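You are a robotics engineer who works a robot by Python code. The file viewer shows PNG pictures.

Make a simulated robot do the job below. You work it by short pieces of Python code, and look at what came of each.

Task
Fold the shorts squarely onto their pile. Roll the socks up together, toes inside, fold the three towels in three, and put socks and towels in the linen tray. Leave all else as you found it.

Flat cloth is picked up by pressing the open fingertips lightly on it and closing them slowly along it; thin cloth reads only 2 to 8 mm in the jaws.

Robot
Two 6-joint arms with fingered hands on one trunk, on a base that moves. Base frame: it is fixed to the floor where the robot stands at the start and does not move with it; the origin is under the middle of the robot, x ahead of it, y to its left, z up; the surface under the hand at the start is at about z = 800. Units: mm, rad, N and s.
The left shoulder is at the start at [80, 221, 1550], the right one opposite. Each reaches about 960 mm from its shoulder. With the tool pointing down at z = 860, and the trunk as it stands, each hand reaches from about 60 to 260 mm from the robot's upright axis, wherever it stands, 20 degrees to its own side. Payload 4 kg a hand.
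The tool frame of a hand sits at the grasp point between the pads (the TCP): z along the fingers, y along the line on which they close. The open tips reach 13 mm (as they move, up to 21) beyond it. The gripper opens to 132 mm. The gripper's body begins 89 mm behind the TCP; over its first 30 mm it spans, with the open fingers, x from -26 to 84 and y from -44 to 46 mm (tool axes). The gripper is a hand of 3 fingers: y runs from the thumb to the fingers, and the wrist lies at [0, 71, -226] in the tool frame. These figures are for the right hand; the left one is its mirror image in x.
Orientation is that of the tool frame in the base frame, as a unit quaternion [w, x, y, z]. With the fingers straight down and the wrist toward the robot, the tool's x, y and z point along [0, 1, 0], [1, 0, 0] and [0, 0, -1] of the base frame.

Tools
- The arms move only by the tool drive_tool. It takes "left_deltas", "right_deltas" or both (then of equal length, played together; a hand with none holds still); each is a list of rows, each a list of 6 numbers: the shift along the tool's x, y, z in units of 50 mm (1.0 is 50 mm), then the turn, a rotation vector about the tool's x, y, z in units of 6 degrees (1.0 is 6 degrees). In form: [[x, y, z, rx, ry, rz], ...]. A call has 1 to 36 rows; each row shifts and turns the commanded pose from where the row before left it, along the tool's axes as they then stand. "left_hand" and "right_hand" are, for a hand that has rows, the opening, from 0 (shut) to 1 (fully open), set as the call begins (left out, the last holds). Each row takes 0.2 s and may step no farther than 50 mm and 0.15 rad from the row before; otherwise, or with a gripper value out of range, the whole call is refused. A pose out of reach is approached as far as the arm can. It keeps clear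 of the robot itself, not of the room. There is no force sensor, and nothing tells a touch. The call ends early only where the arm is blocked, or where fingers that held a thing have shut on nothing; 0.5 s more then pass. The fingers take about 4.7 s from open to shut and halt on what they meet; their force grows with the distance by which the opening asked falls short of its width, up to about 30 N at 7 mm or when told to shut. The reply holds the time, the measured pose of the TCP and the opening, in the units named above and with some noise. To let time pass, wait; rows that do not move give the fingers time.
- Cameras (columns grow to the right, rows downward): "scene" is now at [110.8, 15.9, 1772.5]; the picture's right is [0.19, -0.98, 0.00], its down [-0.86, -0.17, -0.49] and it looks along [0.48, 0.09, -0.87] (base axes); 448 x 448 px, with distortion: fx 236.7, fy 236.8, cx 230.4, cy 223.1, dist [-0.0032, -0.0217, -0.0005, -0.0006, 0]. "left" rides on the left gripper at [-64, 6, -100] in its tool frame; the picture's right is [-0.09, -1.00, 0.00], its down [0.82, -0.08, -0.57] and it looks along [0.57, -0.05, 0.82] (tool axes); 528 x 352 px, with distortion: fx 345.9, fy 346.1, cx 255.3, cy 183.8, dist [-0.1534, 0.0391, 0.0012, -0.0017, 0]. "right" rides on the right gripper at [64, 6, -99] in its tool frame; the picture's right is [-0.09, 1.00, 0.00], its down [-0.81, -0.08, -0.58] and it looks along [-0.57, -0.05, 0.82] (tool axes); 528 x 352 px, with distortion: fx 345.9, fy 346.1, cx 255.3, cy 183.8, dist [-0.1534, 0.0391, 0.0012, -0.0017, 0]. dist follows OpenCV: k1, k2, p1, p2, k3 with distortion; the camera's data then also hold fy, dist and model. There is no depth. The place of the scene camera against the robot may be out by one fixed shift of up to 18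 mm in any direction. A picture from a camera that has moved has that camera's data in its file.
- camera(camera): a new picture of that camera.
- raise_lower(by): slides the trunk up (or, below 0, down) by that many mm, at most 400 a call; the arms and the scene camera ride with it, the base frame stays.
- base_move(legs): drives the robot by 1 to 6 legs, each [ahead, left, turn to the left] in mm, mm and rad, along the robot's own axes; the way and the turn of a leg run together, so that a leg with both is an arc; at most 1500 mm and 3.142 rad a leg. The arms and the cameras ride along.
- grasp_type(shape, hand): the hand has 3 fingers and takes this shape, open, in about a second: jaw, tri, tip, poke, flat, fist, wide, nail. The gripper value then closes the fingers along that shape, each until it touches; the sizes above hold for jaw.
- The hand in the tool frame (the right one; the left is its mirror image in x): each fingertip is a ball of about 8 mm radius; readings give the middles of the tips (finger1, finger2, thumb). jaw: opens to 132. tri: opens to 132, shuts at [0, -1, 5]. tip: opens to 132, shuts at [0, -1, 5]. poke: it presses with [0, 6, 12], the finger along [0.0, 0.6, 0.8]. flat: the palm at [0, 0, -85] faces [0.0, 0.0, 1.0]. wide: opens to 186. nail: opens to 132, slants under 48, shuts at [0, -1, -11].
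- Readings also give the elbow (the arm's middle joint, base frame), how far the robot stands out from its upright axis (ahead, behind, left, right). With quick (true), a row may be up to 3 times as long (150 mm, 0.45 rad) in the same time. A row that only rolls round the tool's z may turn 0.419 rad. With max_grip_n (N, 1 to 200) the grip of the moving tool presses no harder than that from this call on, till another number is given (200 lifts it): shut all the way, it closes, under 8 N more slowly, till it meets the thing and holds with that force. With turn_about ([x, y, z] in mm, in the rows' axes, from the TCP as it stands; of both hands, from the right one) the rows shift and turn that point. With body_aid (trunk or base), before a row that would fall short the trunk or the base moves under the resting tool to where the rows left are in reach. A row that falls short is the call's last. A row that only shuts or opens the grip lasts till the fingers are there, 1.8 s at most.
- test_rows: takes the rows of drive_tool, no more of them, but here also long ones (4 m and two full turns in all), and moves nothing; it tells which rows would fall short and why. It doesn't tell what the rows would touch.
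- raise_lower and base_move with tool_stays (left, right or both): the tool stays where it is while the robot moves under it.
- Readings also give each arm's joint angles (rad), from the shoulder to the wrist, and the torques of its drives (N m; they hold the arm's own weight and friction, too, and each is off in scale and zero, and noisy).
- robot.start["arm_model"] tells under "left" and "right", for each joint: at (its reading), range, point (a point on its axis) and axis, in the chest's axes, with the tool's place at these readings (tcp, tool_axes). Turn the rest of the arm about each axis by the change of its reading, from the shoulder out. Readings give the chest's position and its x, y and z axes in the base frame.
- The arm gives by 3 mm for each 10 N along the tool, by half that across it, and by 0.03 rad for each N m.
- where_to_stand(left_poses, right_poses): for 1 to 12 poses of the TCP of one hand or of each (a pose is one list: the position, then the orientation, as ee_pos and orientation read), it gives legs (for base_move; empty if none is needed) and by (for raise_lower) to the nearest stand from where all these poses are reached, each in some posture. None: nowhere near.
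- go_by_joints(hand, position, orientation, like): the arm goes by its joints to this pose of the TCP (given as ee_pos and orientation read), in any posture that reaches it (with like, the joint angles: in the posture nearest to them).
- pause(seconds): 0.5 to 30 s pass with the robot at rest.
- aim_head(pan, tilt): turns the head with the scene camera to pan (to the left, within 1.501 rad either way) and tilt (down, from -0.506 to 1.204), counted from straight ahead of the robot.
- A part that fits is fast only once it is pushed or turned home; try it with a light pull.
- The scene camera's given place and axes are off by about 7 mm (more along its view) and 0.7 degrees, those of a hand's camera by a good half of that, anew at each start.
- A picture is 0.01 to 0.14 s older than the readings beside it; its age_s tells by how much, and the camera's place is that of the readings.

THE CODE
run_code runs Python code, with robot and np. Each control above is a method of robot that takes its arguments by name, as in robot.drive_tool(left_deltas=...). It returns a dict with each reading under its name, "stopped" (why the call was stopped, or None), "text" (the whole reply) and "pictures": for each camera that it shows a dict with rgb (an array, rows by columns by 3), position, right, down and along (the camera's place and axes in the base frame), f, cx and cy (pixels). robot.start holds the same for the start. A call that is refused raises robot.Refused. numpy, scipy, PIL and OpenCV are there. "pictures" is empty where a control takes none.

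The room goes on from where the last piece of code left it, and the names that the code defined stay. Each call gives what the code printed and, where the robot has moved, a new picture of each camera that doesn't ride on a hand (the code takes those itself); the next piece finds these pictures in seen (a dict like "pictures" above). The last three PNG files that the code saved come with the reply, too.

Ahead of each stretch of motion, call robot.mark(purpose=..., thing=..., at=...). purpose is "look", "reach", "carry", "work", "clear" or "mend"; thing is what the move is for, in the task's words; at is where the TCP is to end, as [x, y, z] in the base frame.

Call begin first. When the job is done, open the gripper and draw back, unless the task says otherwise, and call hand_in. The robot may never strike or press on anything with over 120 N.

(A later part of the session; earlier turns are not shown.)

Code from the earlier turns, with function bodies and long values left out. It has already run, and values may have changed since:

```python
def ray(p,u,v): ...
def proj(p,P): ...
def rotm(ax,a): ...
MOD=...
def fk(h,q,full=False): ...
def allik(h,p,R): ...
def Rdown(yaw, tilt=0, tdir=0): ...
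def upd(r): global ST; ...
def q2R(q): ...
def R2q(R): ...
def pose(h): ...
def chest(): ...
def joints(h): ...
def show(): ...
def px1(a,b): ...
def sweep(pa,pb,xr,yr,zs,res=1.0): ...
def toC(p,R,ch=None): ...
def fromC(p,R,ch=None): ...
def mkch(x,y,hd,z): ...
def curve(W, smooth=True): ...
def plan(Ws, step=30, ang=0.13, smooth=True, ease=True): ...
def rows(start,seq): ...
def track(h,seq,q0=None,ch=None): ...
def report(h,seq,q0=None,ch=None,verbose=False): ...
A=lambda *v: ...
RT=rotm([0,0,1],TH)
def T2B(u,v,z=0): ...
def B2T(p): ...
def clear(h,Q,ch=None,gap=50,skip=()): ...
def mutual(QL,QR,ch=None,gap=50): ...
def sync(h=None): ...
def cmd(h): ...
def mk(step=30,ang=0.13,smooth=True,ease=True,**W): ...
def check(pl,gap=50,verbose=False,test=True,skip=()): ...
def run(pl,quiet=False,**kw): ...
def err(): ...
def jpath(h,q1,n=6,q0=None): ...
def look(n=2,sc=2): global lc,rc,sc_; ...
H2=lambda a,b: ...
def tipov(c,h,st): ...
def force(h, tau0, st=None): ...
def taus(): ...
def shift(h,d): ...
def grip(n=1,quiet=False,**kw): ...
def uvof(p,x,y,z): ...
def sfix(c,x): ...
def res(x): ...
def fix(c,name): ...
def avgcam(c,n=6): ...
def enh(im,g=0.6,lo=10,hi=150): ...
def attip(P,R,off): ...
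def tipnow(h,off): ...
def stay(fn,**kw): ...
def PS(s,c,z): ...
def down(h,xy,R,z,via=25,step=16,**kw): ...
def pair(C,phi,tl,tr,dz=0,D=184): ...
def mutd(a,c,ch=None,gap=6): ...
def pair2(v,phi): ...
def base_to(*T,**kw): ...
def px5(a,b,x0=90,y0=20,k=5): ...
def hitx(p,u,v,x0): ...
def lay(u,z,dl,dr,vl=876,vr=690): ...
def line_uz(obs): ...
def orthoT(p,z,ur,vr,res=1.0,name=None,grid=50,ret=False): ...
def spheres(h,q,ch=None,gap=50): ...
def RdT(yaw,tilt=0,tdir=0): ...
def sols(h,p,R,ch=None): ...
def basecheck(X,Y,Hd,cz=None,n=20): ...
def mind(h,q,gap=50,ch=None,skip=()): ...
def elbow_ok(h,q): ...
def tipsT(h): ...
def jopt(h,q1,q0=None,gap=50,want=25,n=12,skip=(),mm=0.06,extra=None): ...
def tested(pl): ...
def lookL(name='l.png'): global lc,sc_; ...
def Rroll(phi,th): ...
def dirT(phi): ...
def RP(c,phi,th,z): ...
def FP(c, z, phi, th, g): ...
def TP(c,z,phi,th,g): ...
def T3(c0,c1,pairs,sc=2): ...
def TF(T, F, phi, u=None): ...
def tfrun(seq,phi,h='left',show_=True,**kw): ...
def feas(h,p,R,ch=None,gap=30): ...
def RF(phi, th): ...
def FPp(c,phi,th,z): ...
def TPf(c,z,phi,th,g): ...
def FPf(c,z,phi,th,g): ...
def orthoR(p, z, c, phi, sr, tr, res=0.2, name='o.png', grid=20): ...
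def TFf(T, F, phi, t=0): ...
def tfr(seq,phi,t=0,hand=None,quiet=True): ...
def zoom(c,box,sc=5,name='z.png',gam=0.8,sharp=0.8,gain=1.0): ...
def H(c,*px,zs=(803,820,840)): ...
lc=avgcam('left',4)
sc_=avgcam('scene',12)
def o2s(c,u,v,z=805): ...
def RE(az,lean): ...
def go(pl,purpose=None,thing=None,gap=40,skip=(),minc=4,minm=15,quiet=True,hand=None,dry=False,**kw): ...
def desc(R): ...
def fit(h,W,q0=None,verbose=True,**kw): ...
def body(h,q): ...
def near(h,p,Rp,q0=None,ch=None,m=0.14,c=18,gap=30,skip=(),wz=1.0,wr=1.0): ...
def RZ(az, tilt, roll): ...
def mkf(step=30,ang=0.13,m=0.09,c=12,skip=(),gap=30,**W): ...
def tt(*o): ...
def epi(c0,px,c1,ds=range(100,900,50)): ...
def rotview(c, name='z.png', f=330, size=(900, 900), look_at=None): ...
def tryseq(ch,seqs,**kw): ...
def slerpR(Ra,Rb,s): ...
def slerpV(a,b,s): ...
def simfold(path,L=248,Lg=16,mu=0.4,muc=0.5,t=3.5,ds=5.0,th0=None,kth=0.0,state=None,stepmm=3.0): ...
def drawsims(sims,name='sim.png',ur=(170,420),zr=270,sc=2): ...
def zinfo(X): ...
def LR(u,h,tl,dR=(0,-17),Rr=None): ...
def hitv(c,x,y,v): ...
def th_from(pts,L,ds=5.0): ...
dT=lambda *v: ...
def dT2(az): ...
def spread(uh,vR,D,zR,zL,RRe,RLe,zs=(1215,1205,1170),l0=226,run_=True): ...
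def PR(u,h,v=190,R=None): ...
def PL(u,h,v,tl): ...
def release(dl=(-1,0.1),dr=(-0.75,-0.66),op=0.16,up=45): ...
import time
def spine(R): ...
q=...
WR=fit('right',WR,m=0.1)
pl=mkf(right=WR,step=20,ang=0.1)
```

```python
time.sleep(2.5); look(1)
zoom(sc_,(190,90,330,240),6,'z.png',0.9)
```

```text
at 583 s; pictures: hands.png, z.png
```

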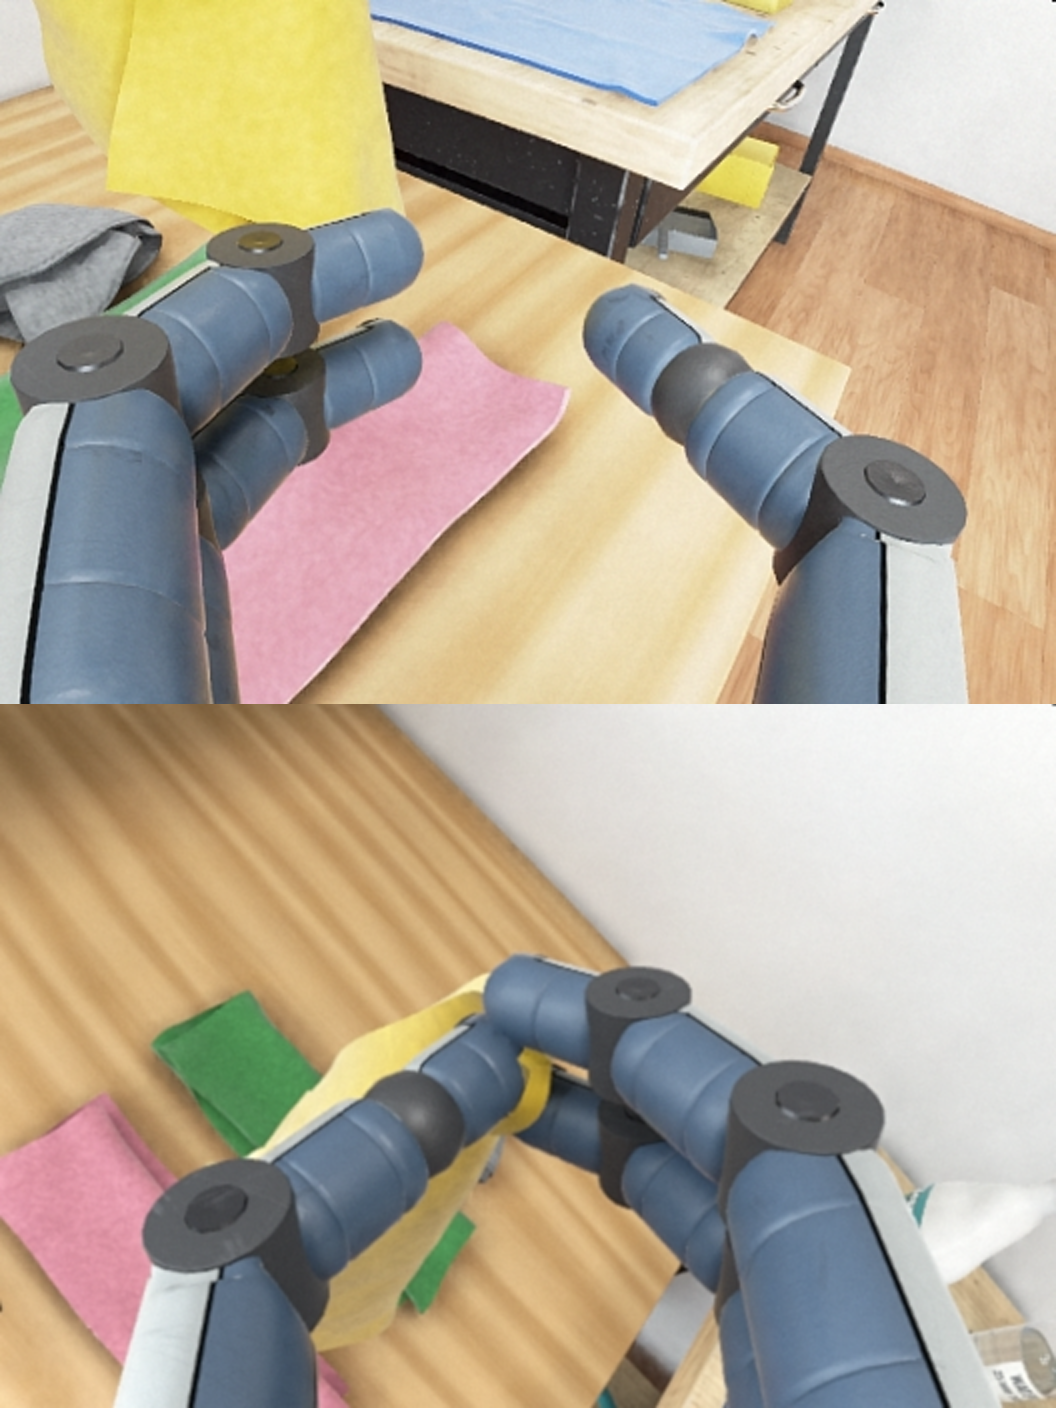

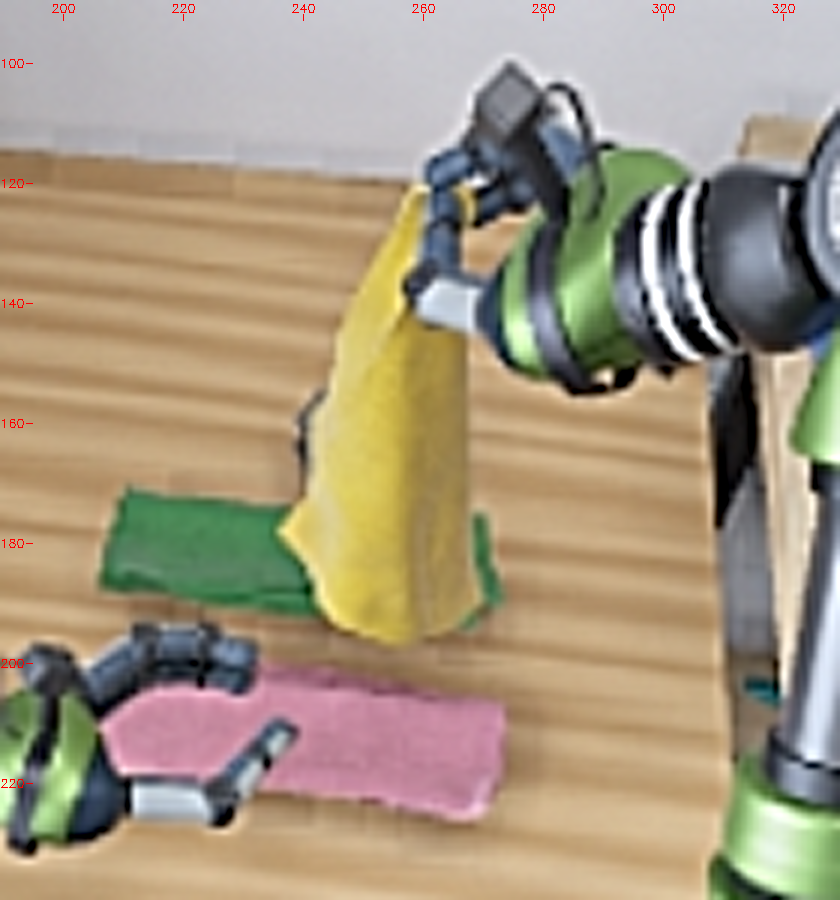

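```python
time.sleep(2); look(1)
zoom(lc,(0,0,220,150),5,'z.png',1.4)
zoom(sc_,(220,110,300,230),8,'z2.png',1.1)
XA=tt((lc,53,94),(sc_,236,178))
```

```text
[220. 321. 975.] [2.9, 2.9] dist to R tcp 263
at 583 s; pictures: hands.png, z.png, z2.png
```

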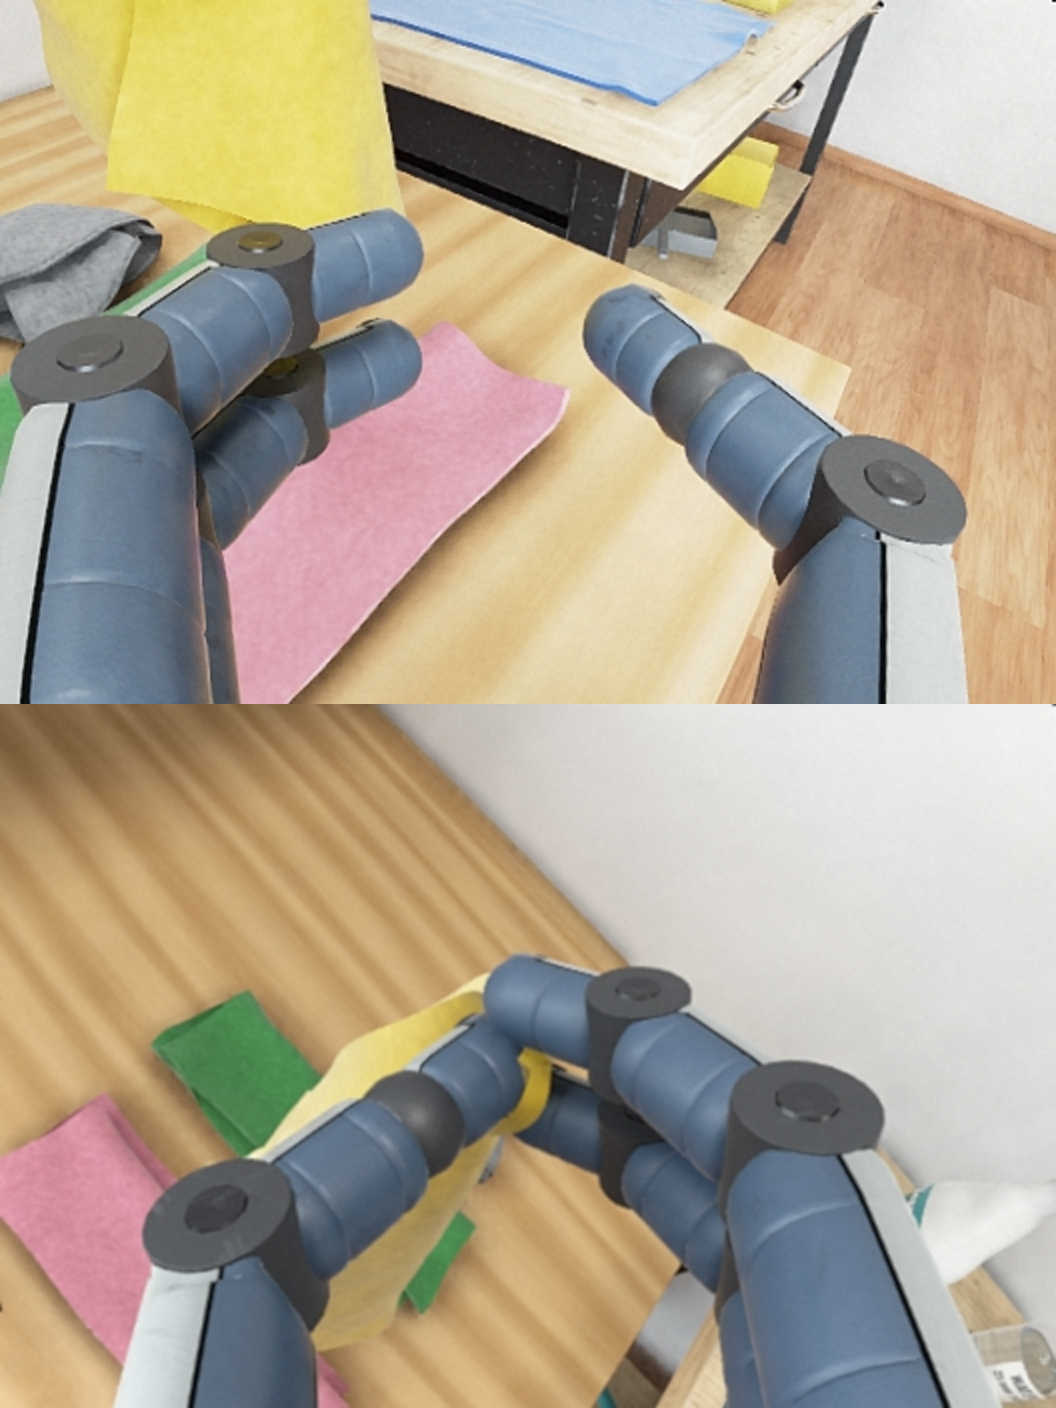

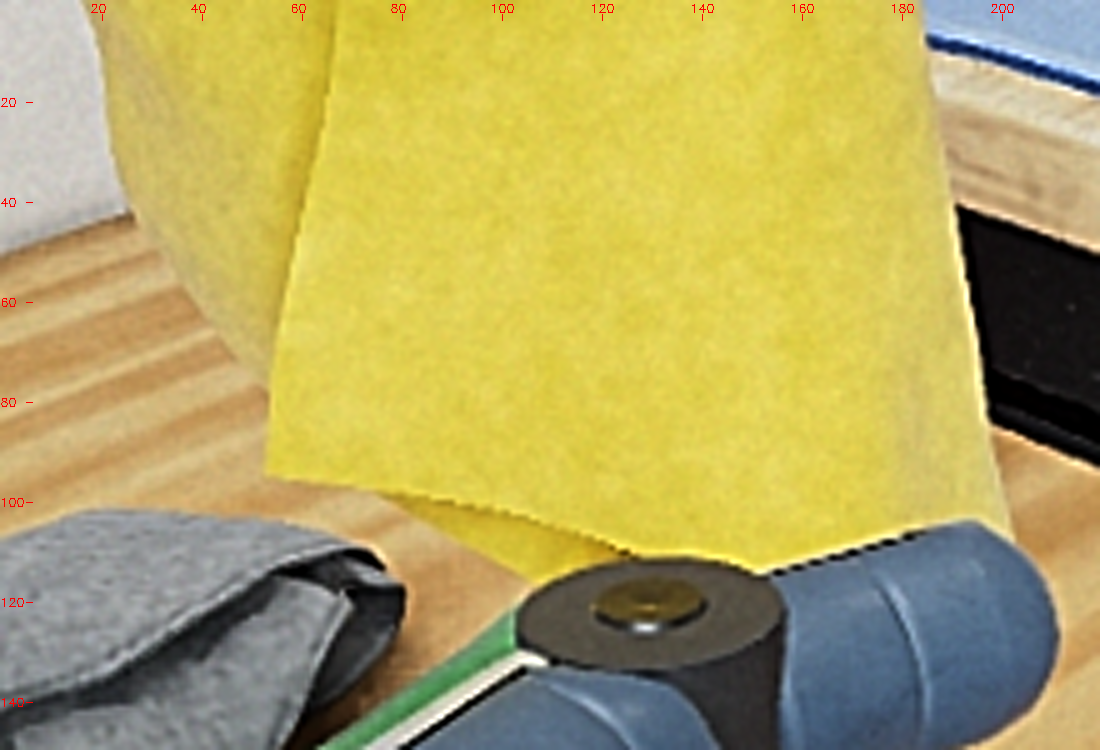

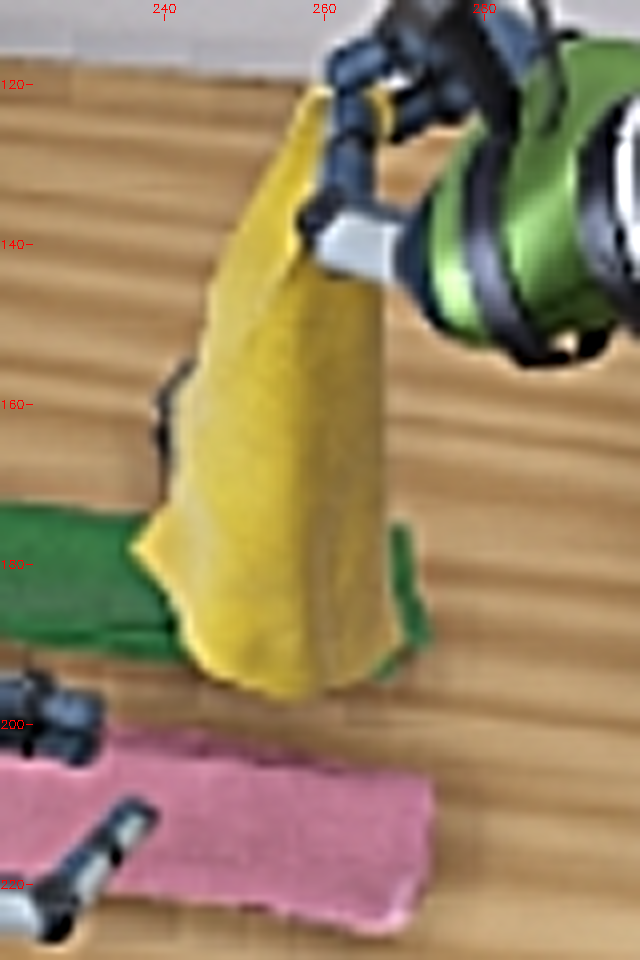

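```python
def effaz(R):
    Rt=RT.T@R; b=(Rt[:,2]-Rt[:,0])/2**.5; d=A(0,0,-1); ax=np.cross(b,d); an=np.arctan2(np.linalg.norm(ax),b@d)
    y=rotm(ax/np.linalg.norm(ax),an)@Rt[:,1]; return round(np.degrees(np.arctan2(y[1],y[0]))%360)
print(effaz(cmd('right')[1]))
q=None
for az,tl,ro in [(20,74,-30),(14,76,0),(8,74,25),(0,68,50),(354,60,70),(348,50,90),(345,40,110),(340,30,130)]:
    q,R,a,e=near('right',T2B(200,248,1228),RZ(az,tl,ro),q,m=0.1)
    print(az,tl,ro,round(a),desc(R),spine(R),'eff',effaz(R),q.round(2))
PRt=pose('right')[0]
for px in [(75,98),(100,102),(125,110)]:
    r=ray(lc,*px); o=np.array(lc['position'])
    for d in range(170,270,10):
        P=o+r*d; s=np.linalg.norm(P-XA); e=np.linalg.norm(P-PRt)-np.hypot(261,s-11)
        if abs(e)<4: print(px,d,B2T(P).round(0),round(s),round(e,1),proj(sc_,P).round(0))
```

```text
318
20 74 -30 0 z az 20 tilt 74 | y az 316 el 56 b az 334 el -32 eff 324 [-0.29  0.41  2.13  0.43 -1.89  0.45]
14 76 0 1 z az 14 tilt 77 | y az 14 el 77 b az 328 el -9 eff 337 [-0.43  0.4   2.15 -0.07 -1.91  0.07]
8 74 25 2 z az 8 tilt 76 | y az 72 el 62 b az 328 el 7 eff 356 [-0.54  0.42  2.11 -0.51 -1.91 -0.24]
0 68 50 4 z az 2 tilt 72 | y az 77 el 37 b az 334 el 18 eff 25 [-0.64  0.46  2.01 -0.9  -1.91 -0.56]
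354 60 70 6 z az 357 tilt 65 | y az 79 el 17 b az 343 el 18 eff 56 [-0.68  0.52  1.92 -1.13 -1.91 -0.89]
348 50 90 6 z az 351 tilt 54 | y az 82 el -2 b az 352 el 9 eff 84 [-0.69  0.6   1.82 -1.27 -1.91 -1.25]
345 40 110 2 z az 346 tilt 41 | y az 91 el -13 b az 0 el -5 eff 104 [-0.67  0.69  1.73 -1.28 -1.91 -1.62]
340 30 130 0 z az 340 tilt 30 | y az 106 el -19 b az 9 el -20 eff 119 [-0.64  0.75  1.67 -1.21 -1.89 -1.93]
(75, 98) 210 [202. 316. 976.] 20 -0.6 [[237. 183.]]
(75, 98) 220 [209. 312. 971.] 15 3.3 [[239. 182.]]
(100, 102) 200 [186. 311. 977.] 36 -3.3 [[238. 186.]]
(100, 102) 210 [194. 306. 972.] 31 0.6 [[240. 186.]]
(125, 110) 200 [177. 302. 971.] 48 -0.5 [[241. 190.]]
(125, 110) 210 [184. 297. 966.] 45 3.6 [[242. 189.]]
at 583 s; pictures: none, as the robot has not moved
```

```python
WR=[(T2B(197,238,1226),RZ(14,77,0)),(T2B(192,224,1222),RZ(-1,68,60))]
WR=fit('right',WR,m=0.1); print(effaz(WR[-1][1]))
pl=mkf(right=WR,step=20,ang=0.125)
go(pl,'work','towels',gap=10)
show()
```

```text
right [ 197.  238. 1226.] dev 0 e 0.0 z az 14 tilt 77 | y az 14 el 77 [-0.41  0.38  2.17 -0.06 -1.91  0.06]
  right [ 192.  224. 1222.] dev 1 e 0.0 z az 359 tilt 69 | y az 77 el 28 [-0.62  0.44  2.03 -1.   -1.91 -0.73]
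38
right n17 err 0.000 margin 0.09 clear 288@16
  mutual (157, 'hand7', 'hand7', 14)
t 586.7 stopped None base [-12.1, -129.5, 0.004] chest [-9.7, -129.0, 1414.8]
left [506.3, -50.4, 995.2] gap 29.2 q [ 0.21 -0.03  1.69  1.48 -1.86  0.14] tau [-0.41  8.14  7.8   0.98  0.11 -0.17]
right [620.9, -139.9, 1222.5] gap 0.0 q [-0.64  0.44  2.03 -1.02 -1.91 -0.73] tau [ 1.   16.87  6.15 -0.68  0.74  0.54]
at 587 s; pictures: scene
```

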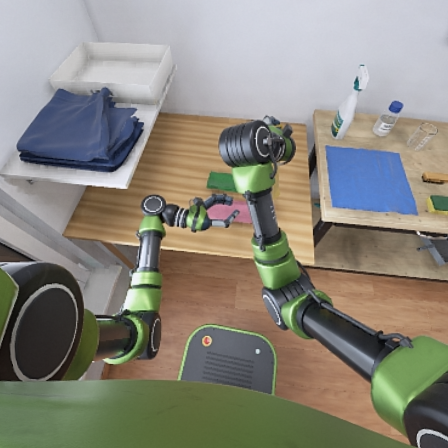

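```python
time.sleep(2.5); look(1)
zoom(sc_,(190,90,330,240),6,'z.png',0.9)
```

```text
at 589 s; pictures: hands.png, z.png
```

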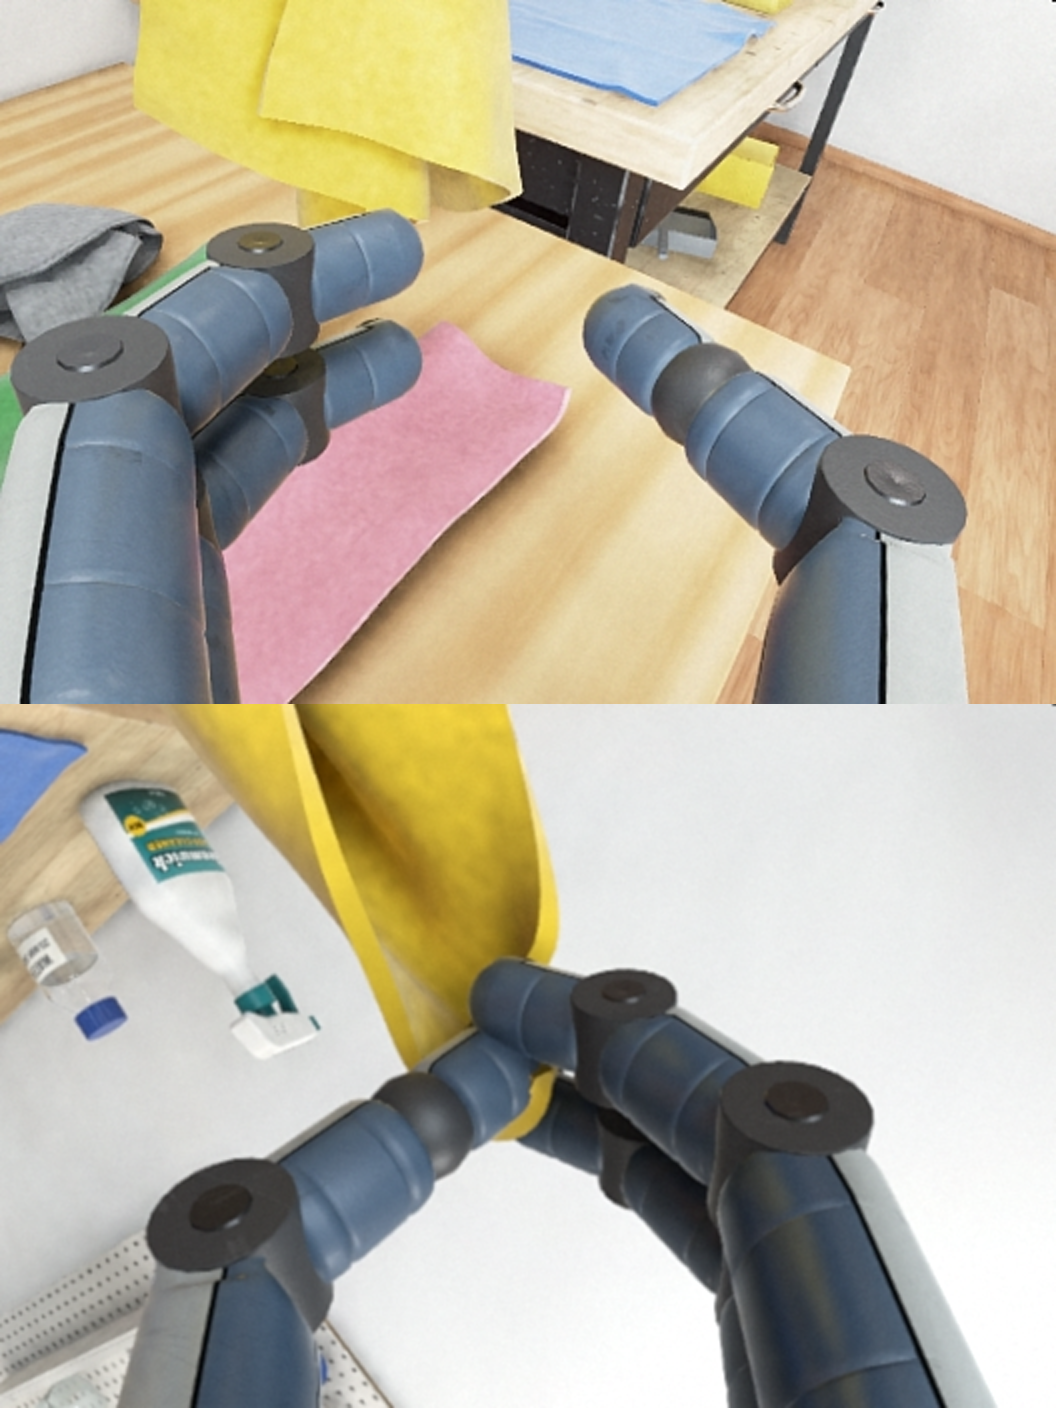

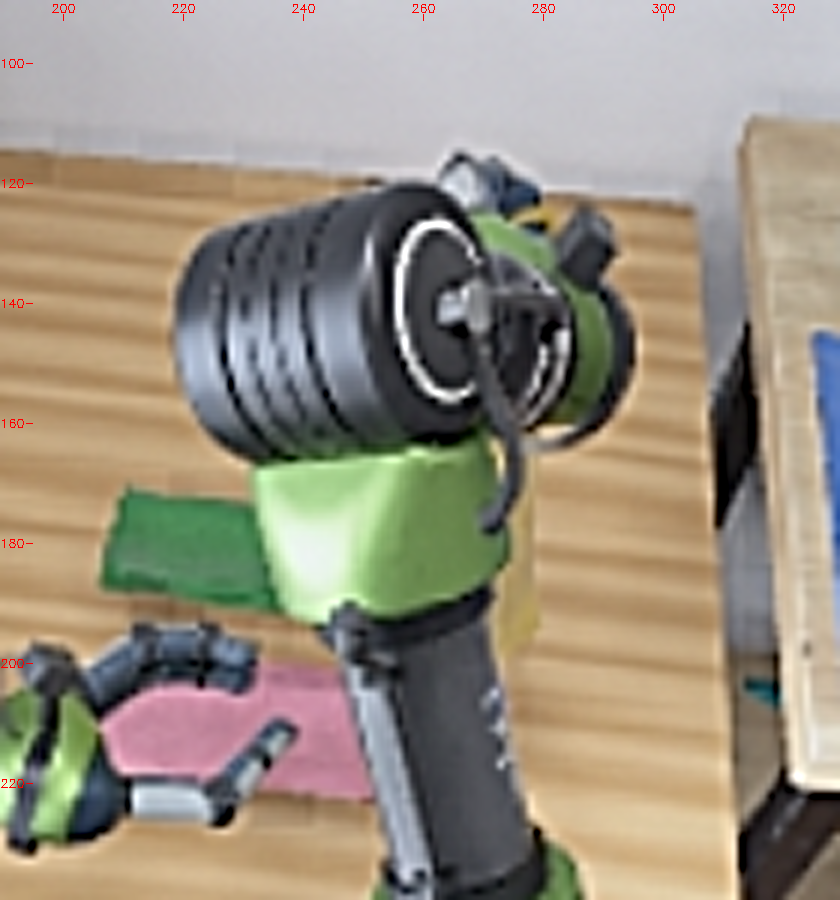

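```python
time.sleep(2); look(1); zoom(lc,(50,0,280,130),5,'z.png',1.5)
PRt=pose('right')[0]; print(B2T(lc['position']))
for px in [(131,58),(67,52),(200,76),(258,97)]:
    print(px); epi(lc,px,sc_,range(170,330,20))
```

```text
[  36.89  401.98 1073.87]
(131, 58)
170 [ 161.  306. 1007.] [239. 187.] 231
190 [175. 295. 999.] [243. 185.] 233
210 [190. 284. 991.] [247. 184.] 238
230 [204. 273. 984.] [250. 182.] 243
250 [219. 261. 976.] [253. 181.] 250
270 [233. 250. 968.] [256. 179.] 259
290 [248. 239. 960.] [260. 178.] 269
310 [262. 228. 952.] [263. 176.] 280
(67, 52)
170 [ 177.  327. 1013.] [234. 181.] 232
190 [ 193.  319. 1005.] [237. 179.] 235
210 [210. 310. 998.] [240. 177.] 239
230 [226. 301. 991.] [243. 175.] 245
250 [243. 292. 984.] [245. 173.] 252
270 [259. 283. 977.] [248. 171.] 261
290 [276. 275. 969.] [251. 169.] 271
310 [292. 266. 962.] [253. 168.] 282
(200, 76)
170 [137. 287. 999.] [244. 195.] 238
190 [148. 273. 990.] [249. 194.] 241
210 [160. 259. 981.] [253. 193.] 246
230 [172. 246. 972.] [257. 192.] 252
250 [183. 232. 963.] [260. 192.] 260
270 [195. 219. 954.] [264. 191.] 268
290 [207. 205. 945.] [268. 190.] 279
310 [219. 192. 937.] [271. 189.] 290
(258, 97)
170 [111. 273. 991.] [248. 203.] 249
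190 [120. 258. 982.] [252. 203.] 253
210 [129. 243. 972.] [257. 203.] 259
230 [138. 228. 962.] [261. 203.] 266
250 [147. 213. 952.] [265. 203.] 274
270 [155. 198. 943.] [269. 202.] 284
290 [164. 183. 933.] [273. 202.] 294
310 [173. 168. 923.] [277. 202.] 306
at 589 s; pictures: hands.png, z.png
```

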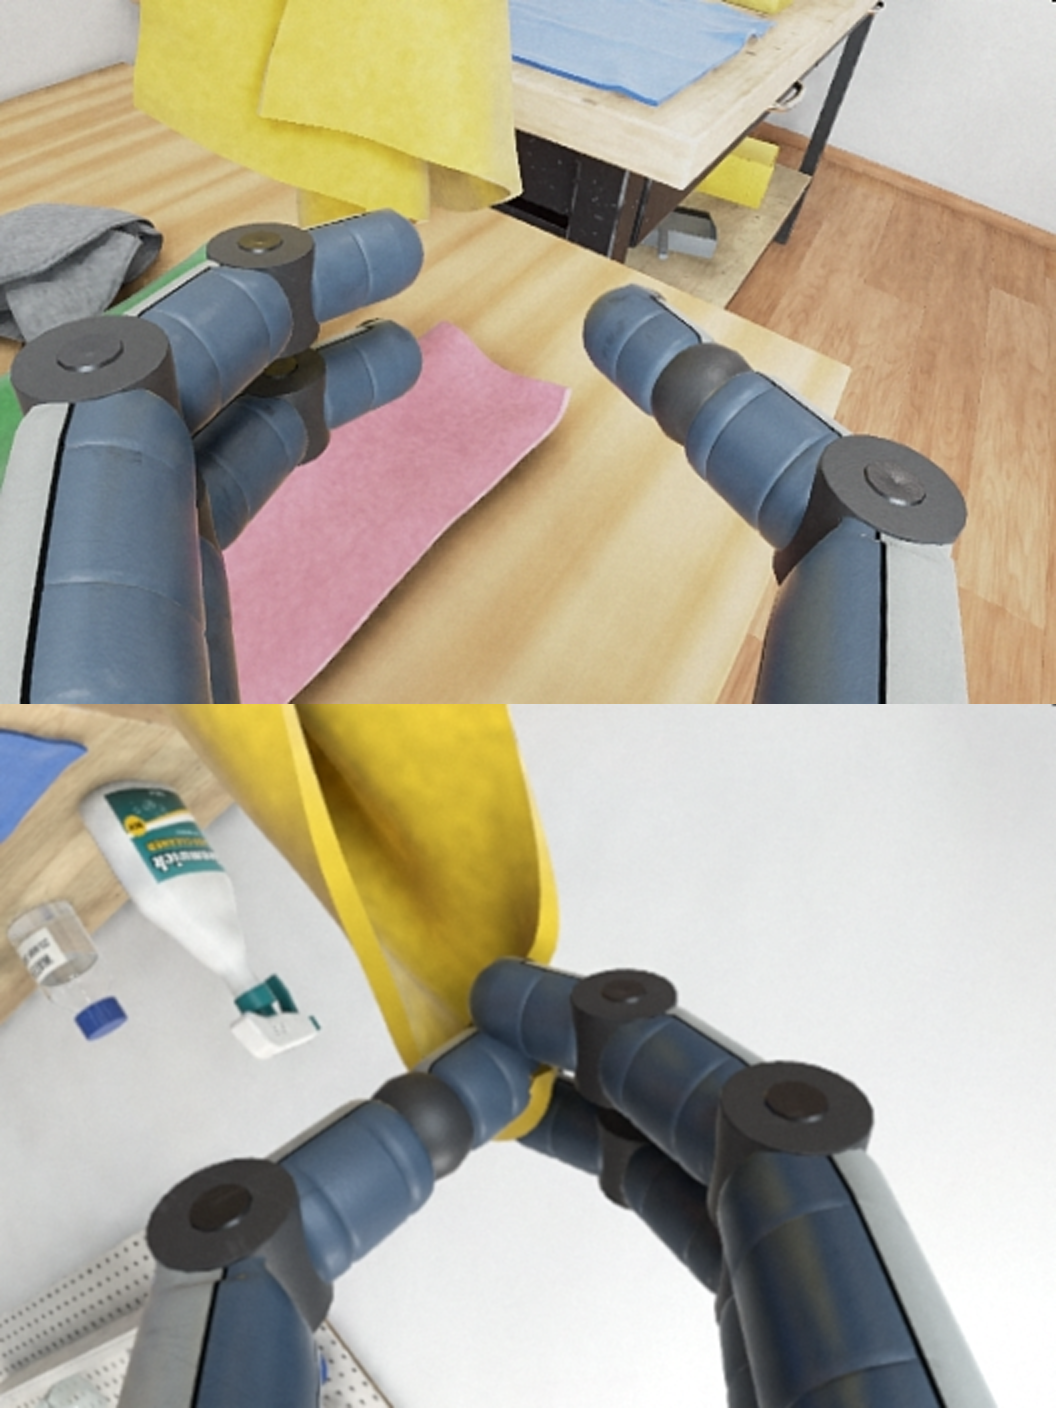

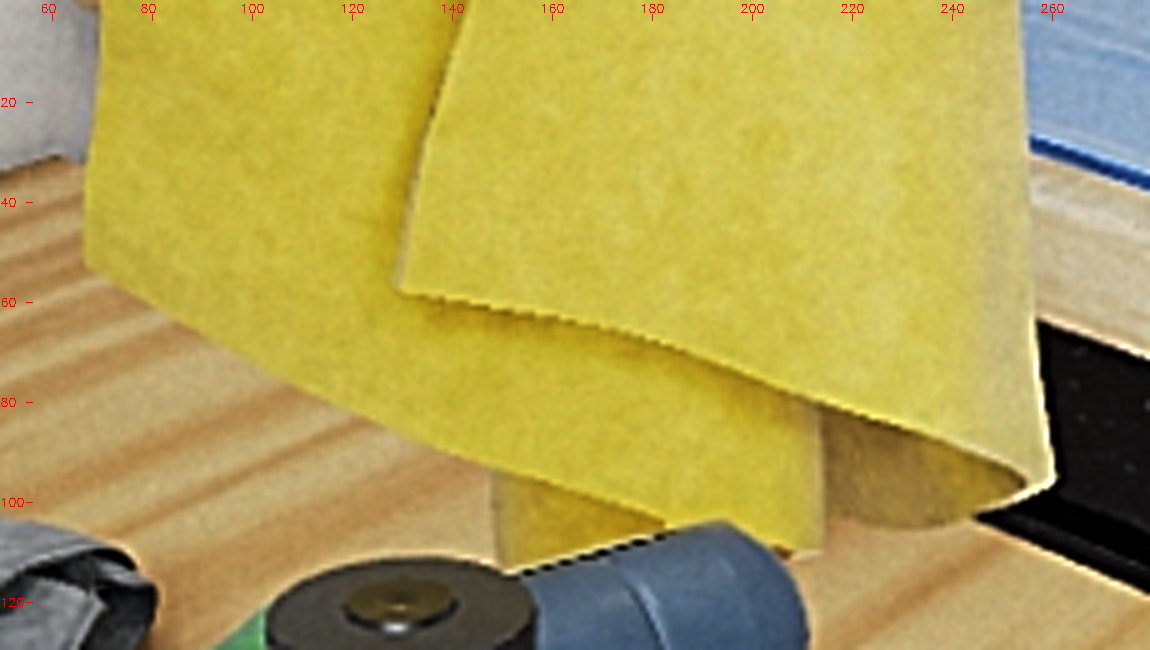

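```python
q0=A(0.2,0.3,1.3,1.4,-1.6,2.7) if False else np.array([0.2,0.3,1.3,1.4,-1.6,2.7])
for T in [(200,290,985),(140,290,985),(100,290,985),(60,290,985),(100,240,985),(100,290,1020)]:
    for az in (195,210,225):
        q,R,a,e=near('left',T2B(*T),RZ(az,72,-90),q0,m=0.1,c=10)
        print(T,az,round(a),round(e),desc(R),q.round(2),round(mind('left',q,30,None,('table',))))
for P in [(120,218,1222),(90,218,1222),(60,218,1222),(90,218,1250)]:
    q,R,a,e=near('right',T2B(*P),RZ(48,44,-105),np.array([-0.08,0.61,1.84,1.25,-1.88,1.46]),m=0.1)
    print(P,round(a),desc(R),spine(R),effaz(R),q.round(2))
```

```text
(200, 290, 985) 195 28 0 z az 215 tilt 51 | y az 123 el -2 [-0.01  0.94  0.45  1.09 -1.56  2.43] 83
(200, 290, 985) 210 18 0 z az 223 tilt 60 | y az 133 el -1 [ 0.03  0.89  0.45  1.2  -1.51  2.55] 62
(200, 290, 985) 225 6 0 z az 230 tilt 68 | y az 140 el -0 [ 0.06  0.85  0.45  1.3  -1.46  2.63] 54
(140, 290, 985) 195 14 0 z az 204 tilt 61 | y az 114 el -0 [-0.03  0.89  0.45  1.13 -1.74  2.47] 94
(140, 290, 985) 210 4 0 z az 213 tilt 69 | y az 123 el -0 [ 0.01  0.85  0.45  1.24 -1.69  2.58] 74
(140, 290, 985) 225 0 0 z az 225 tilt 72 | y az 135 el -0 [ 0.05  0.64  0.8   1.33 -1.59  2.8 ] 60
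(100, 290, 985) 195 5 0 z az 198 tilt 68 | y az 108 el 0 [-0.06  0.85  0.45  1.17 -1.86  2.5 ] 101
(100, 290, 985) 210 0 0 z az 210 tilt 72 | y az 120 el -0 [-0.    0.69  0.72  1.29 -1.78  2.71] 78
(100, 290, 985) 225 0 0 z az 225 tilt 72 | y az 135 el -0 [ 0.05  0.48  1.07  1.33 -1.62  2.9 ] 60
(60, 290, 985) 195 5 0 z az 200 tilt 71 | y az 110 el 0 [-0.05  0.63  0.83  1.26 -1.91  2.72] 98
(60, 290, 985) 210 0 0 z az 210 tilt 72 | y az 120 el -0 [-0.01  0.52  1.01  1.31 -1.81  2.83] 87
(60, 290, 985) 225 4 0 z az 224 tilt 72 | y az 133 el -4 [ 0.05  0.37  1.23  1.38 -1.65  2.9 ] 61
(100, 240, 985) 195 7 0 z az 200 tilt 67 | y az 110 el 0 [-0.13  0.86  0.45  1.19 -1.76  2.53] 118
(100, 240, 985) 210 0 0 z az 210 tilt 72 | y az 120 el -0 [-0.08  0.71  0.67  1.3  -1.69  2.71] 108
(100, 240, 985) 225 1 0 z az 225 tilt 72 | y az 135 el -1 [-0.04  0.5   1.04  1.34 -1.53  2.9 ] 98
(100, 290, 1020) 195 5 0 z az 199 tilt 73 | y az 110 el 1 [-0.05  0.82  0.57  1.25 -1.91  2.67] 97
(100, 290, 1020) 210 0 0 z az 210 tilt 72 | y az 120 el -0 [-0.    0.65  0.88  1.31 -1.81  2.84] 78
(100, 290, 1020) 225 6 0 z az 223 tilt 72 | y az 132 el -5 [ 0.05  0.5   1.12  1.4  -1.67  2.9 ] 57
(120, 218, 1222) 4 z az 47 tilt 47 | y az 305 el -12 b az 122 el -78 305 [-0.03  0.46  2.09  1.36 -1.91  1.66]
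(90, 218, 1222) 5 z az 47 tilt 47 | y az 305 el -13 b az 120 el -77 305 [-0.02  0.4   2.2   1.38 -1.91  1.7 ]
(60, 218, 1222) 5 z az 47 tilt 48 | y az 305 el -13 b az 118 el -77 305 [-0.02  0.35  2.3   1.4  -1.91  1.75]
(90, 218, 1250) 5 z az 47 tilt 48 | y az 305 el -13 b az 118 el -76 305 [-0.02  0.46  2.21  1.41 -1.91  1.78]
at 589 s; pictures: none, as the robot has not moved
```

```python
WR=[(T2B(172,224,1225),RZ(14,77,0)),(T2B(125,220,1228),RZ(28,67,-56)),(T2B(62,216,1228),RZ(47,47,-105))]
WR=fit('right',WR,m=0.1)
qa=joints('left'); qb,Rb,a,e=near('left',T2B(142,342,1010),RZ(212,70,-90),np.array([0.2,0.3,1.3,1.4,-1.6,2.7]),m=0.12); print(qb.round(2),a,desc(Rb))
WL=[]
for s,T in [(1/3,(100,352,1005)),(2/3,(128,358,1012)),(1,(142,342,1010))]:
    p,R=fromC(*fk('left',qa+(qb-qa)*s),None); print(B2T(p).round(0),desc(R)); WL.append((T2B(*T),R))
WL=fit('left',WL,m=0.12)
pl=mkf(left=WL,right=WR,step=22,ang=0.13)
go(pl,dry=True,gap=30)
Q,E=track('left',pl['left']); print(Q.round(2)[::2])
for k in range(0,len(Q),3):
    S=spheres('left',Q[k],None,30); pr=B2T(pl['right'][k][0])
    print(k,pr.round(0),min((round(np.linalg.norm(B2T(s[0])[:2]-pr[:2])-s[1]),s[2]) for s in S), min(round(B2T(s[0])[2]-s[1]) for s in S))
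```

```text
right [ 172.  224. 1225.] dev 2 e 0.0 z az 14 tilt 79 | y az 14 el 79 [-0.39  0.31  2.27 -0.06 -1.91  0.05]
  right [ 125.  220. 1228.] dev 4 e 0.0 z az 27 tilt 70 | y az 309 el 31 [-0.12  0.28  2.32  0.9  -1.91  0.84]
  right [  62.  216. 1228.] dev 3 e 0.0 z az 46 tilt 49 | y az 306 el -12 [-0.01  0.35  2.3   1.41 -1.91  1.73]
[ 0.09  0.83  0.55  1.24 -1.81  2.64] 0.1887250937144975 z az 212 tilt 70 | y az 122 el -0
[135. 340. 908.] z az 287 tilt 48 | y az 52 el -33
[138. 352. 913.] z az 236 tilt 42 | y az 98 el -33
[ 142.  342. 1010.] z az 212 tilt 70 | y az 122 el -0
  left [ 100.  352. 1005.] dev 27 e 0.0 z az 287 tilt 74 | y az 37 el -51 [ 0.27  0.13  1.44  1.88 -1.89  1.03]
  left [ 128.  358. 1012.] dev 33 e 0.0 z az 244 tilt 75 | y az 128 el -58 [ 0.22  0.53  0.86  1.88 -1.89  2.  ]
  left [ 142.  342. 1010.] dev 0 e 0.0 z az 212 tilt 70 | y az 122 el -0 [ 0.09  0.83  0.56  1.24 -1.81  2.64]
left n27 err 0.000 margin 0.09 clear 5@23; right n27 err 0.000 margin 0.09 clear 296@0
  mutual (161, 'hand7', 'hand7', 0)
[[ 0.22 -0.01  1.66  1.5  -1.88  0.2 ]
 [ 0.25  0.03  1.6   1.62 -1.92  0.42]
 [ 0.26  0.07  1.55  1.73 -1.92  0.65]
 [ 0.27  0.11  1.49  1.82 -1.91  0.88]
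 [ 0.27  0.15  1.43  1.89 -1.89  1.11]
 [ 0.27  0.23  1.33  1.92 -1.89  1.36]
 [ 0.26  0.32  1.2   1.93 -1.89  1.58]
 [ 0.24  0.41  1.06  1.92 -1.88  1.79]
 [ 0.22  0.51  0.9   1.88 -1.88  1.97]
 [ 0.21  0.58  0.79  1.81 -1.87  2.13]
 [ 0.18  0.72  0.56  1.68 -1.88  2.25]
 [ 0.16  0.8   0.45  1.55 -1.84  2.39]
 [ 0.12  0.73  0.71  1.37 -1.82  2.57]
 [ 0.09  0.83  0.56  1.24 -1.81  2.64]]
0 [ 192.  224. 1222.] (132, 'tip') 951
3 [ 186.  224. 1223.] (135, 'tip') 943
6 [ 177.  224. 1224.] (135, 'tip') 941
9 [ 166.  224. 1226.] (128, 'tip') 944
12 [ 151.  222. 1227.] (120, 'tip') 942
15 [ 134.  221. 1228.] (116, 'tip') 944
18 [ 114.  219. 1228.] (117, 'tip') 942
21 [  91.  218. 1228.] (119, 'tip') 955
24 [  75.  217. 1228.] (123, 'tip') 967
at 589 s; pictures: scene
```

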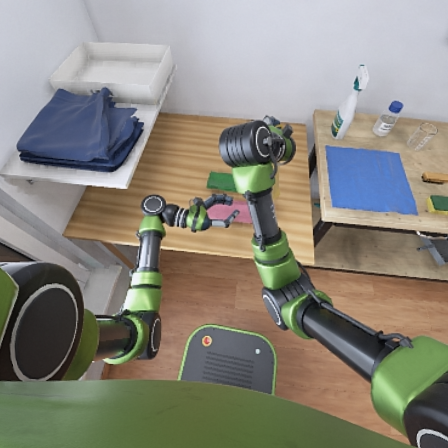

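```python
qb,Rb,a,e=near('left',T2B(134,336,998),RZ(212,70,-90),np.array([0.2,0.3,1.3,1.4,-1.6,2.7]),m=0.12); print(qb.round(2),a,desc(Rb))
WL=[]
for s,T in [(1/3,(92,346,972)),(2/3,(112,346,968)),(1,(134,336,998))]:
    p,R=fromC(*fk('left',qa+(qb-qa)*s),None); WL.append((T2B(*T),R))
WL=fit('left',WL,m=0.12,c=28)
pl=mkf(left=WL,right=WR,step=22,ang=0.135,c=22)
go(pl,dry=True,gap=30,minc=15)
Q,E=track('left',pl['left']); print(Q.round(2)[::2])
for k in range(0,len(Q),3):
    S=spheres('left',Q[k],None,30); pr=B2T(pl['right'][k][0])
    print(k,pr.round(0),min((round(np.linalg.norm(B2T(s[0])[:2]-pr[:2])-s[1]),s[2]) for s in S), min(round(B2T(s[0])[2]-s[1]) for s in S))
go(pl,'reach','towels',gap=30,minc=15,hand='left')
show()
```

```text
[ 0.08  0.8   0.58  1.24 -1.8   2.63] 0.172031974745103 z az 212 tilt 70 | y az 122 el -0
  left [ 92. 346. 972.] dev 21 e 0.0 z az 287 tilt 69 | y az 42 el -47 [ 0.26  0.11  1.44  1.77 -1.89  0.99]
  left [112. 346. 968.] dev 24 e 0.0 z az 240 tilt 66 | y az 117 el -51 [ 0.19  0.51  0.88  1.7  -1.89  1.95]
  left [134. 336. 998.] dev 19 e 0.1 z az 227 tilt 82 | y az 136 el -6 [ 0.15  0.69  0.61  1.5  -1.71  2.69]
left n24 err 0.000 margin 0.09 clear 21@5; right n24 err 0.000 margin 0.09 clear 296@0
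  mutual (166, 'hand7', 'hand7', 0)
[[ 0.22 -0.02  1.64  1.52 -1.86  0.18]
 [ 0.24  0.02  1.58  1.6  -1.91  0.4 ]
 [ 0.25  0.06  1.53  1.67 -1.92  0.64]
 [ 0.26  0.1   1.47  1.73 -1.9   0.87]
 [ 0.26  0.14  1.42  1.77 -1.88  1.12]
 [ 0.24  0.22  1.31  1.79 -1.89  1.36]
 [ 0.23  0.32  1.18  1.79 -1.89  1.59]
 [ 0.2   0.42  1.04  1.74 -1.89  1.8 ]
 [ 0.19  0.52  0.87  1.7  -1.88  1.98]
 [ 0.18  0.57  0.78  1.64 -1.82  2.19]
 [ 0.16  0.63  0.7   1.58 -1.76  2.41]
 [ 0.15  0.68  0.62  1.52 -1.72  2.63]]
0 [ 191.  224. 1222.] (133, 'tip') 943
3 [ 186.  224. 1223.] (135, 'tip') 934
6 [ 176.  224. 1225.] (134, 'tip') 929
9 [ 164.  224. 1226.] (125, 'tip') 931
12 [ 148.  222. 1227.] (112, 'tip') 932
15 [ 129.  220. 1228.] (102, 'tip') 934
18 [ 106.  219. 1228.] (102, 'tip') 931
21 [  77.  217. 1228.] (113, 'tip') 926
left n24 err 0.000 margin 0.09 clear 21@5; right n24 err 0.000 margin 0.09 clear 296@0
  mutual (166, 'hand7', 'hand7', 0)
t 594.2 stopped None base [-12.1, -129.5, 0.004] chest [-8.3, -129.6, 1414.8]
left [556.4, -39.5, 998.3] gap 29.2 q [ 0.15  0.65  0.68  1.5  -1.7   2.72] tau [ 0.02 19.98  7.07  0.85 -0.14  0.14]
right [491.6, -157.2, 1228.8] gap 0.0 q [-0.02  0.36  2.32  1.39 -1.92  1.75] tau [ 0.25 15.23  4.86  0.48  0.78  0.33]
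at 595 s; pictures: scene
```

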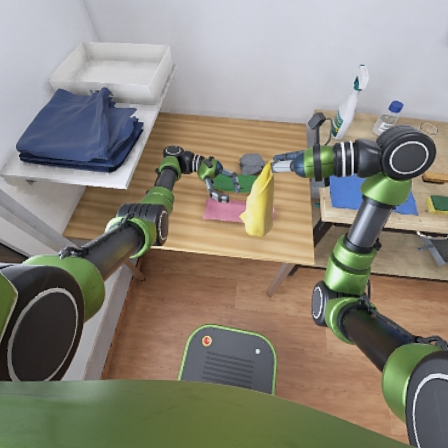

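```python
time.sleep(2.5); look(1)
zoom(sc_,(190,110,330,260),6,'z.png',0.9)
```

```text
at 599 s; pictures: hands.png, z.png
```

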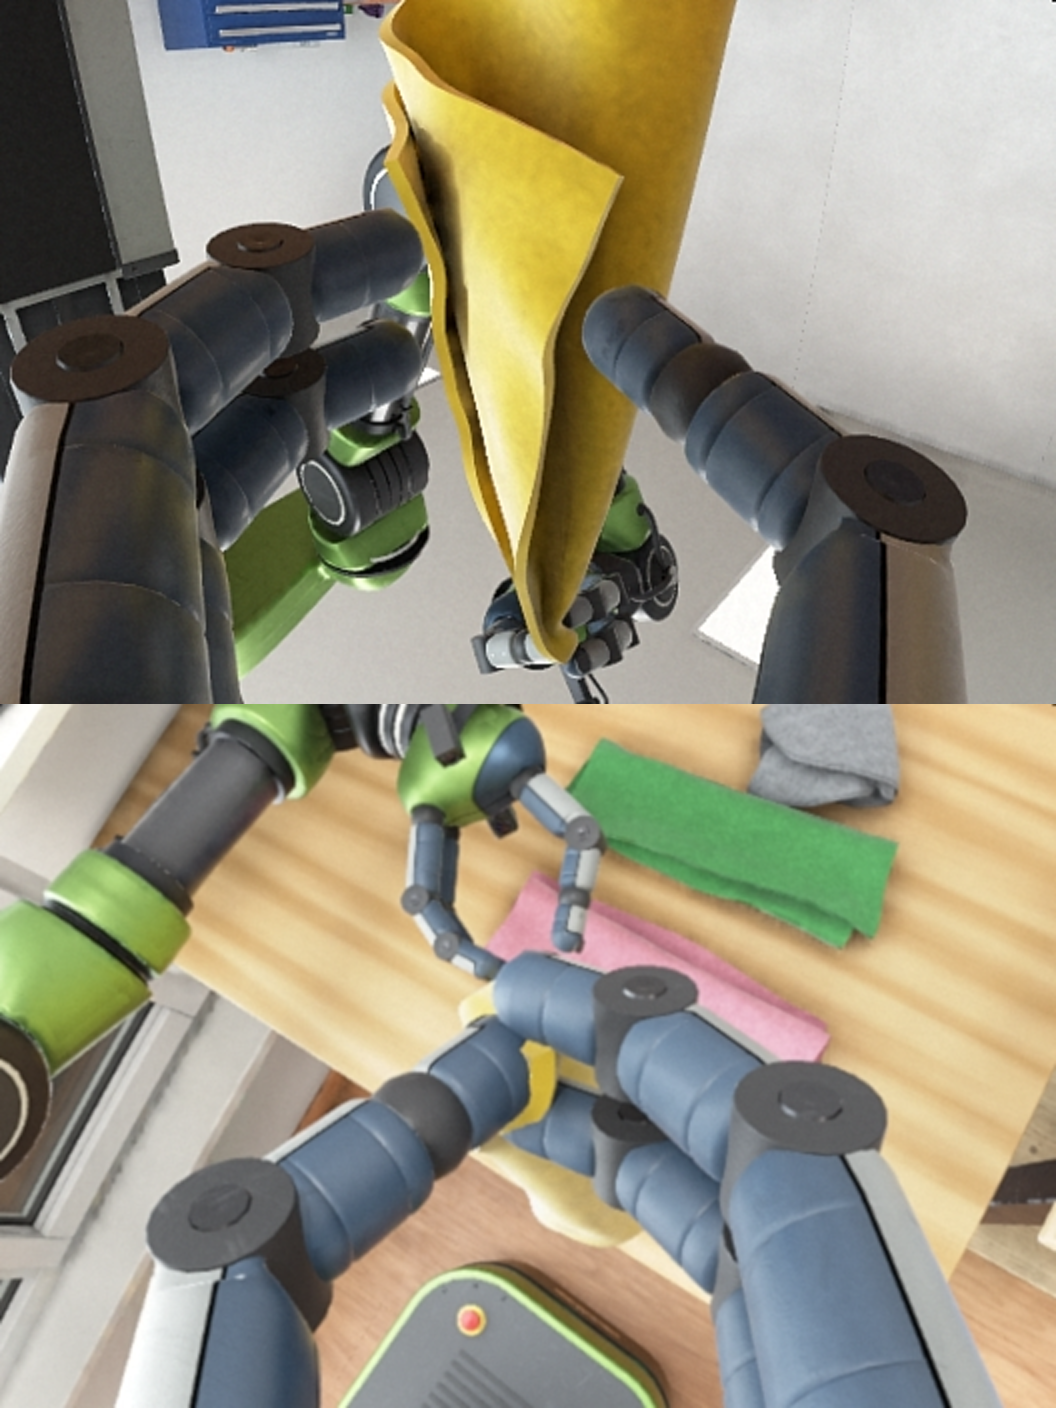

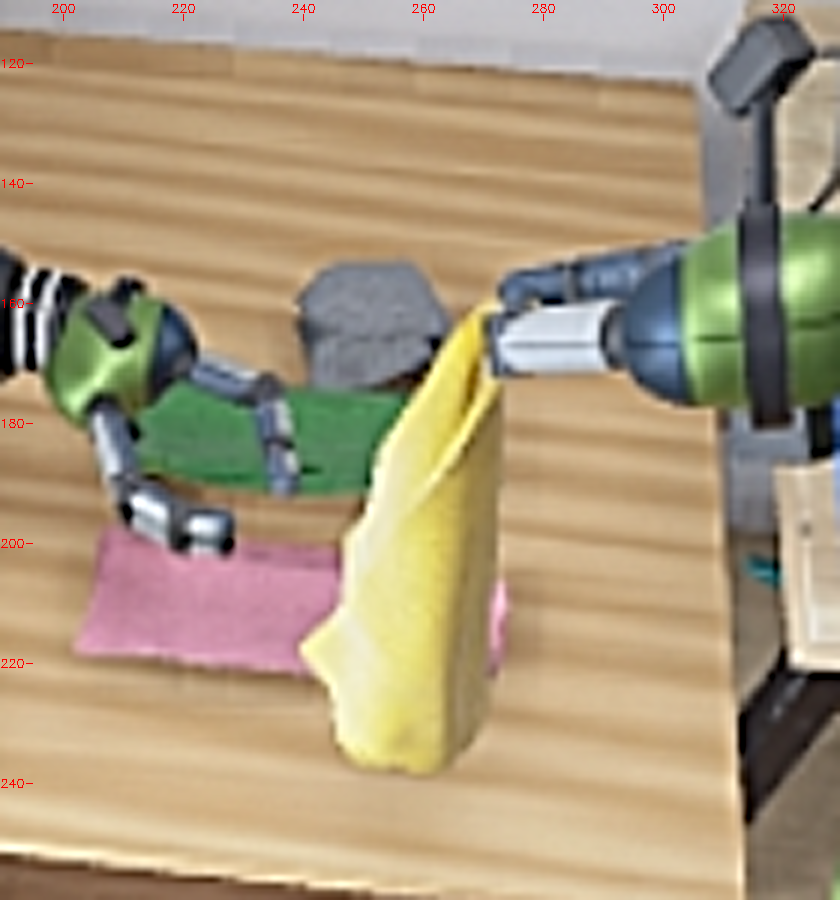

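```python
time.sleep(2); look(1); zoom(lc,(160,0,340,200),6,'z.png',1.0)
XA=tt((lc,196,81),(sc_,240,218))
pL,RL=pose('left'); print(RL.T@(XA-pL))
epi(lc,(310,89),sc_,range(130,260,15))
epi(lc,(196,81),sc_,range(130,260,15))
lc0=lc
```

```text
[ 55. 293. 985.] [0.8, 0.8] dist to R tcp 255
[ 1.15 29.6  84.8 ]
130 [137. 304. 976.] [239. 198.] 277
145 [129. 292. 979.] [242. 200.] 268
160 [120. 280. 982.] [245. 202.] 260
175 [112. 268. 986.] [249. 204.] 253
190 [104. 256. 989.] [253. 206.] 247
205 [ 95. 244. 992.] [256. 208.] 241
220 [ 87. 232. 995.] [260. 210.] 236
235 [ 79. 220. 998.] [264. 212.] 232
250 [  70.  208. 1001.] [267. 214.] 228
130 [107. 332. 973.] [229. 205.] 283
145 [ 95. 324. 975.] [232. 208.] 276
160 [ 83. 315. 978.] [234. 211.] 269
175 [ 71. 306. 981.] [236. 214.] 263
190 [ 60. 297. 983.] [239. 217.] 257
205 [ 48. 288. 986.] [241. 220.] 253
220 [ 36. 279. 989.] [243. 223.] 249
235 [ 24. 271. 991.] [246. 226.] 246
250 [ 12. 262. 994.] [249. 230.] 244
at 599 s; pictures: hands.png, z.png
```

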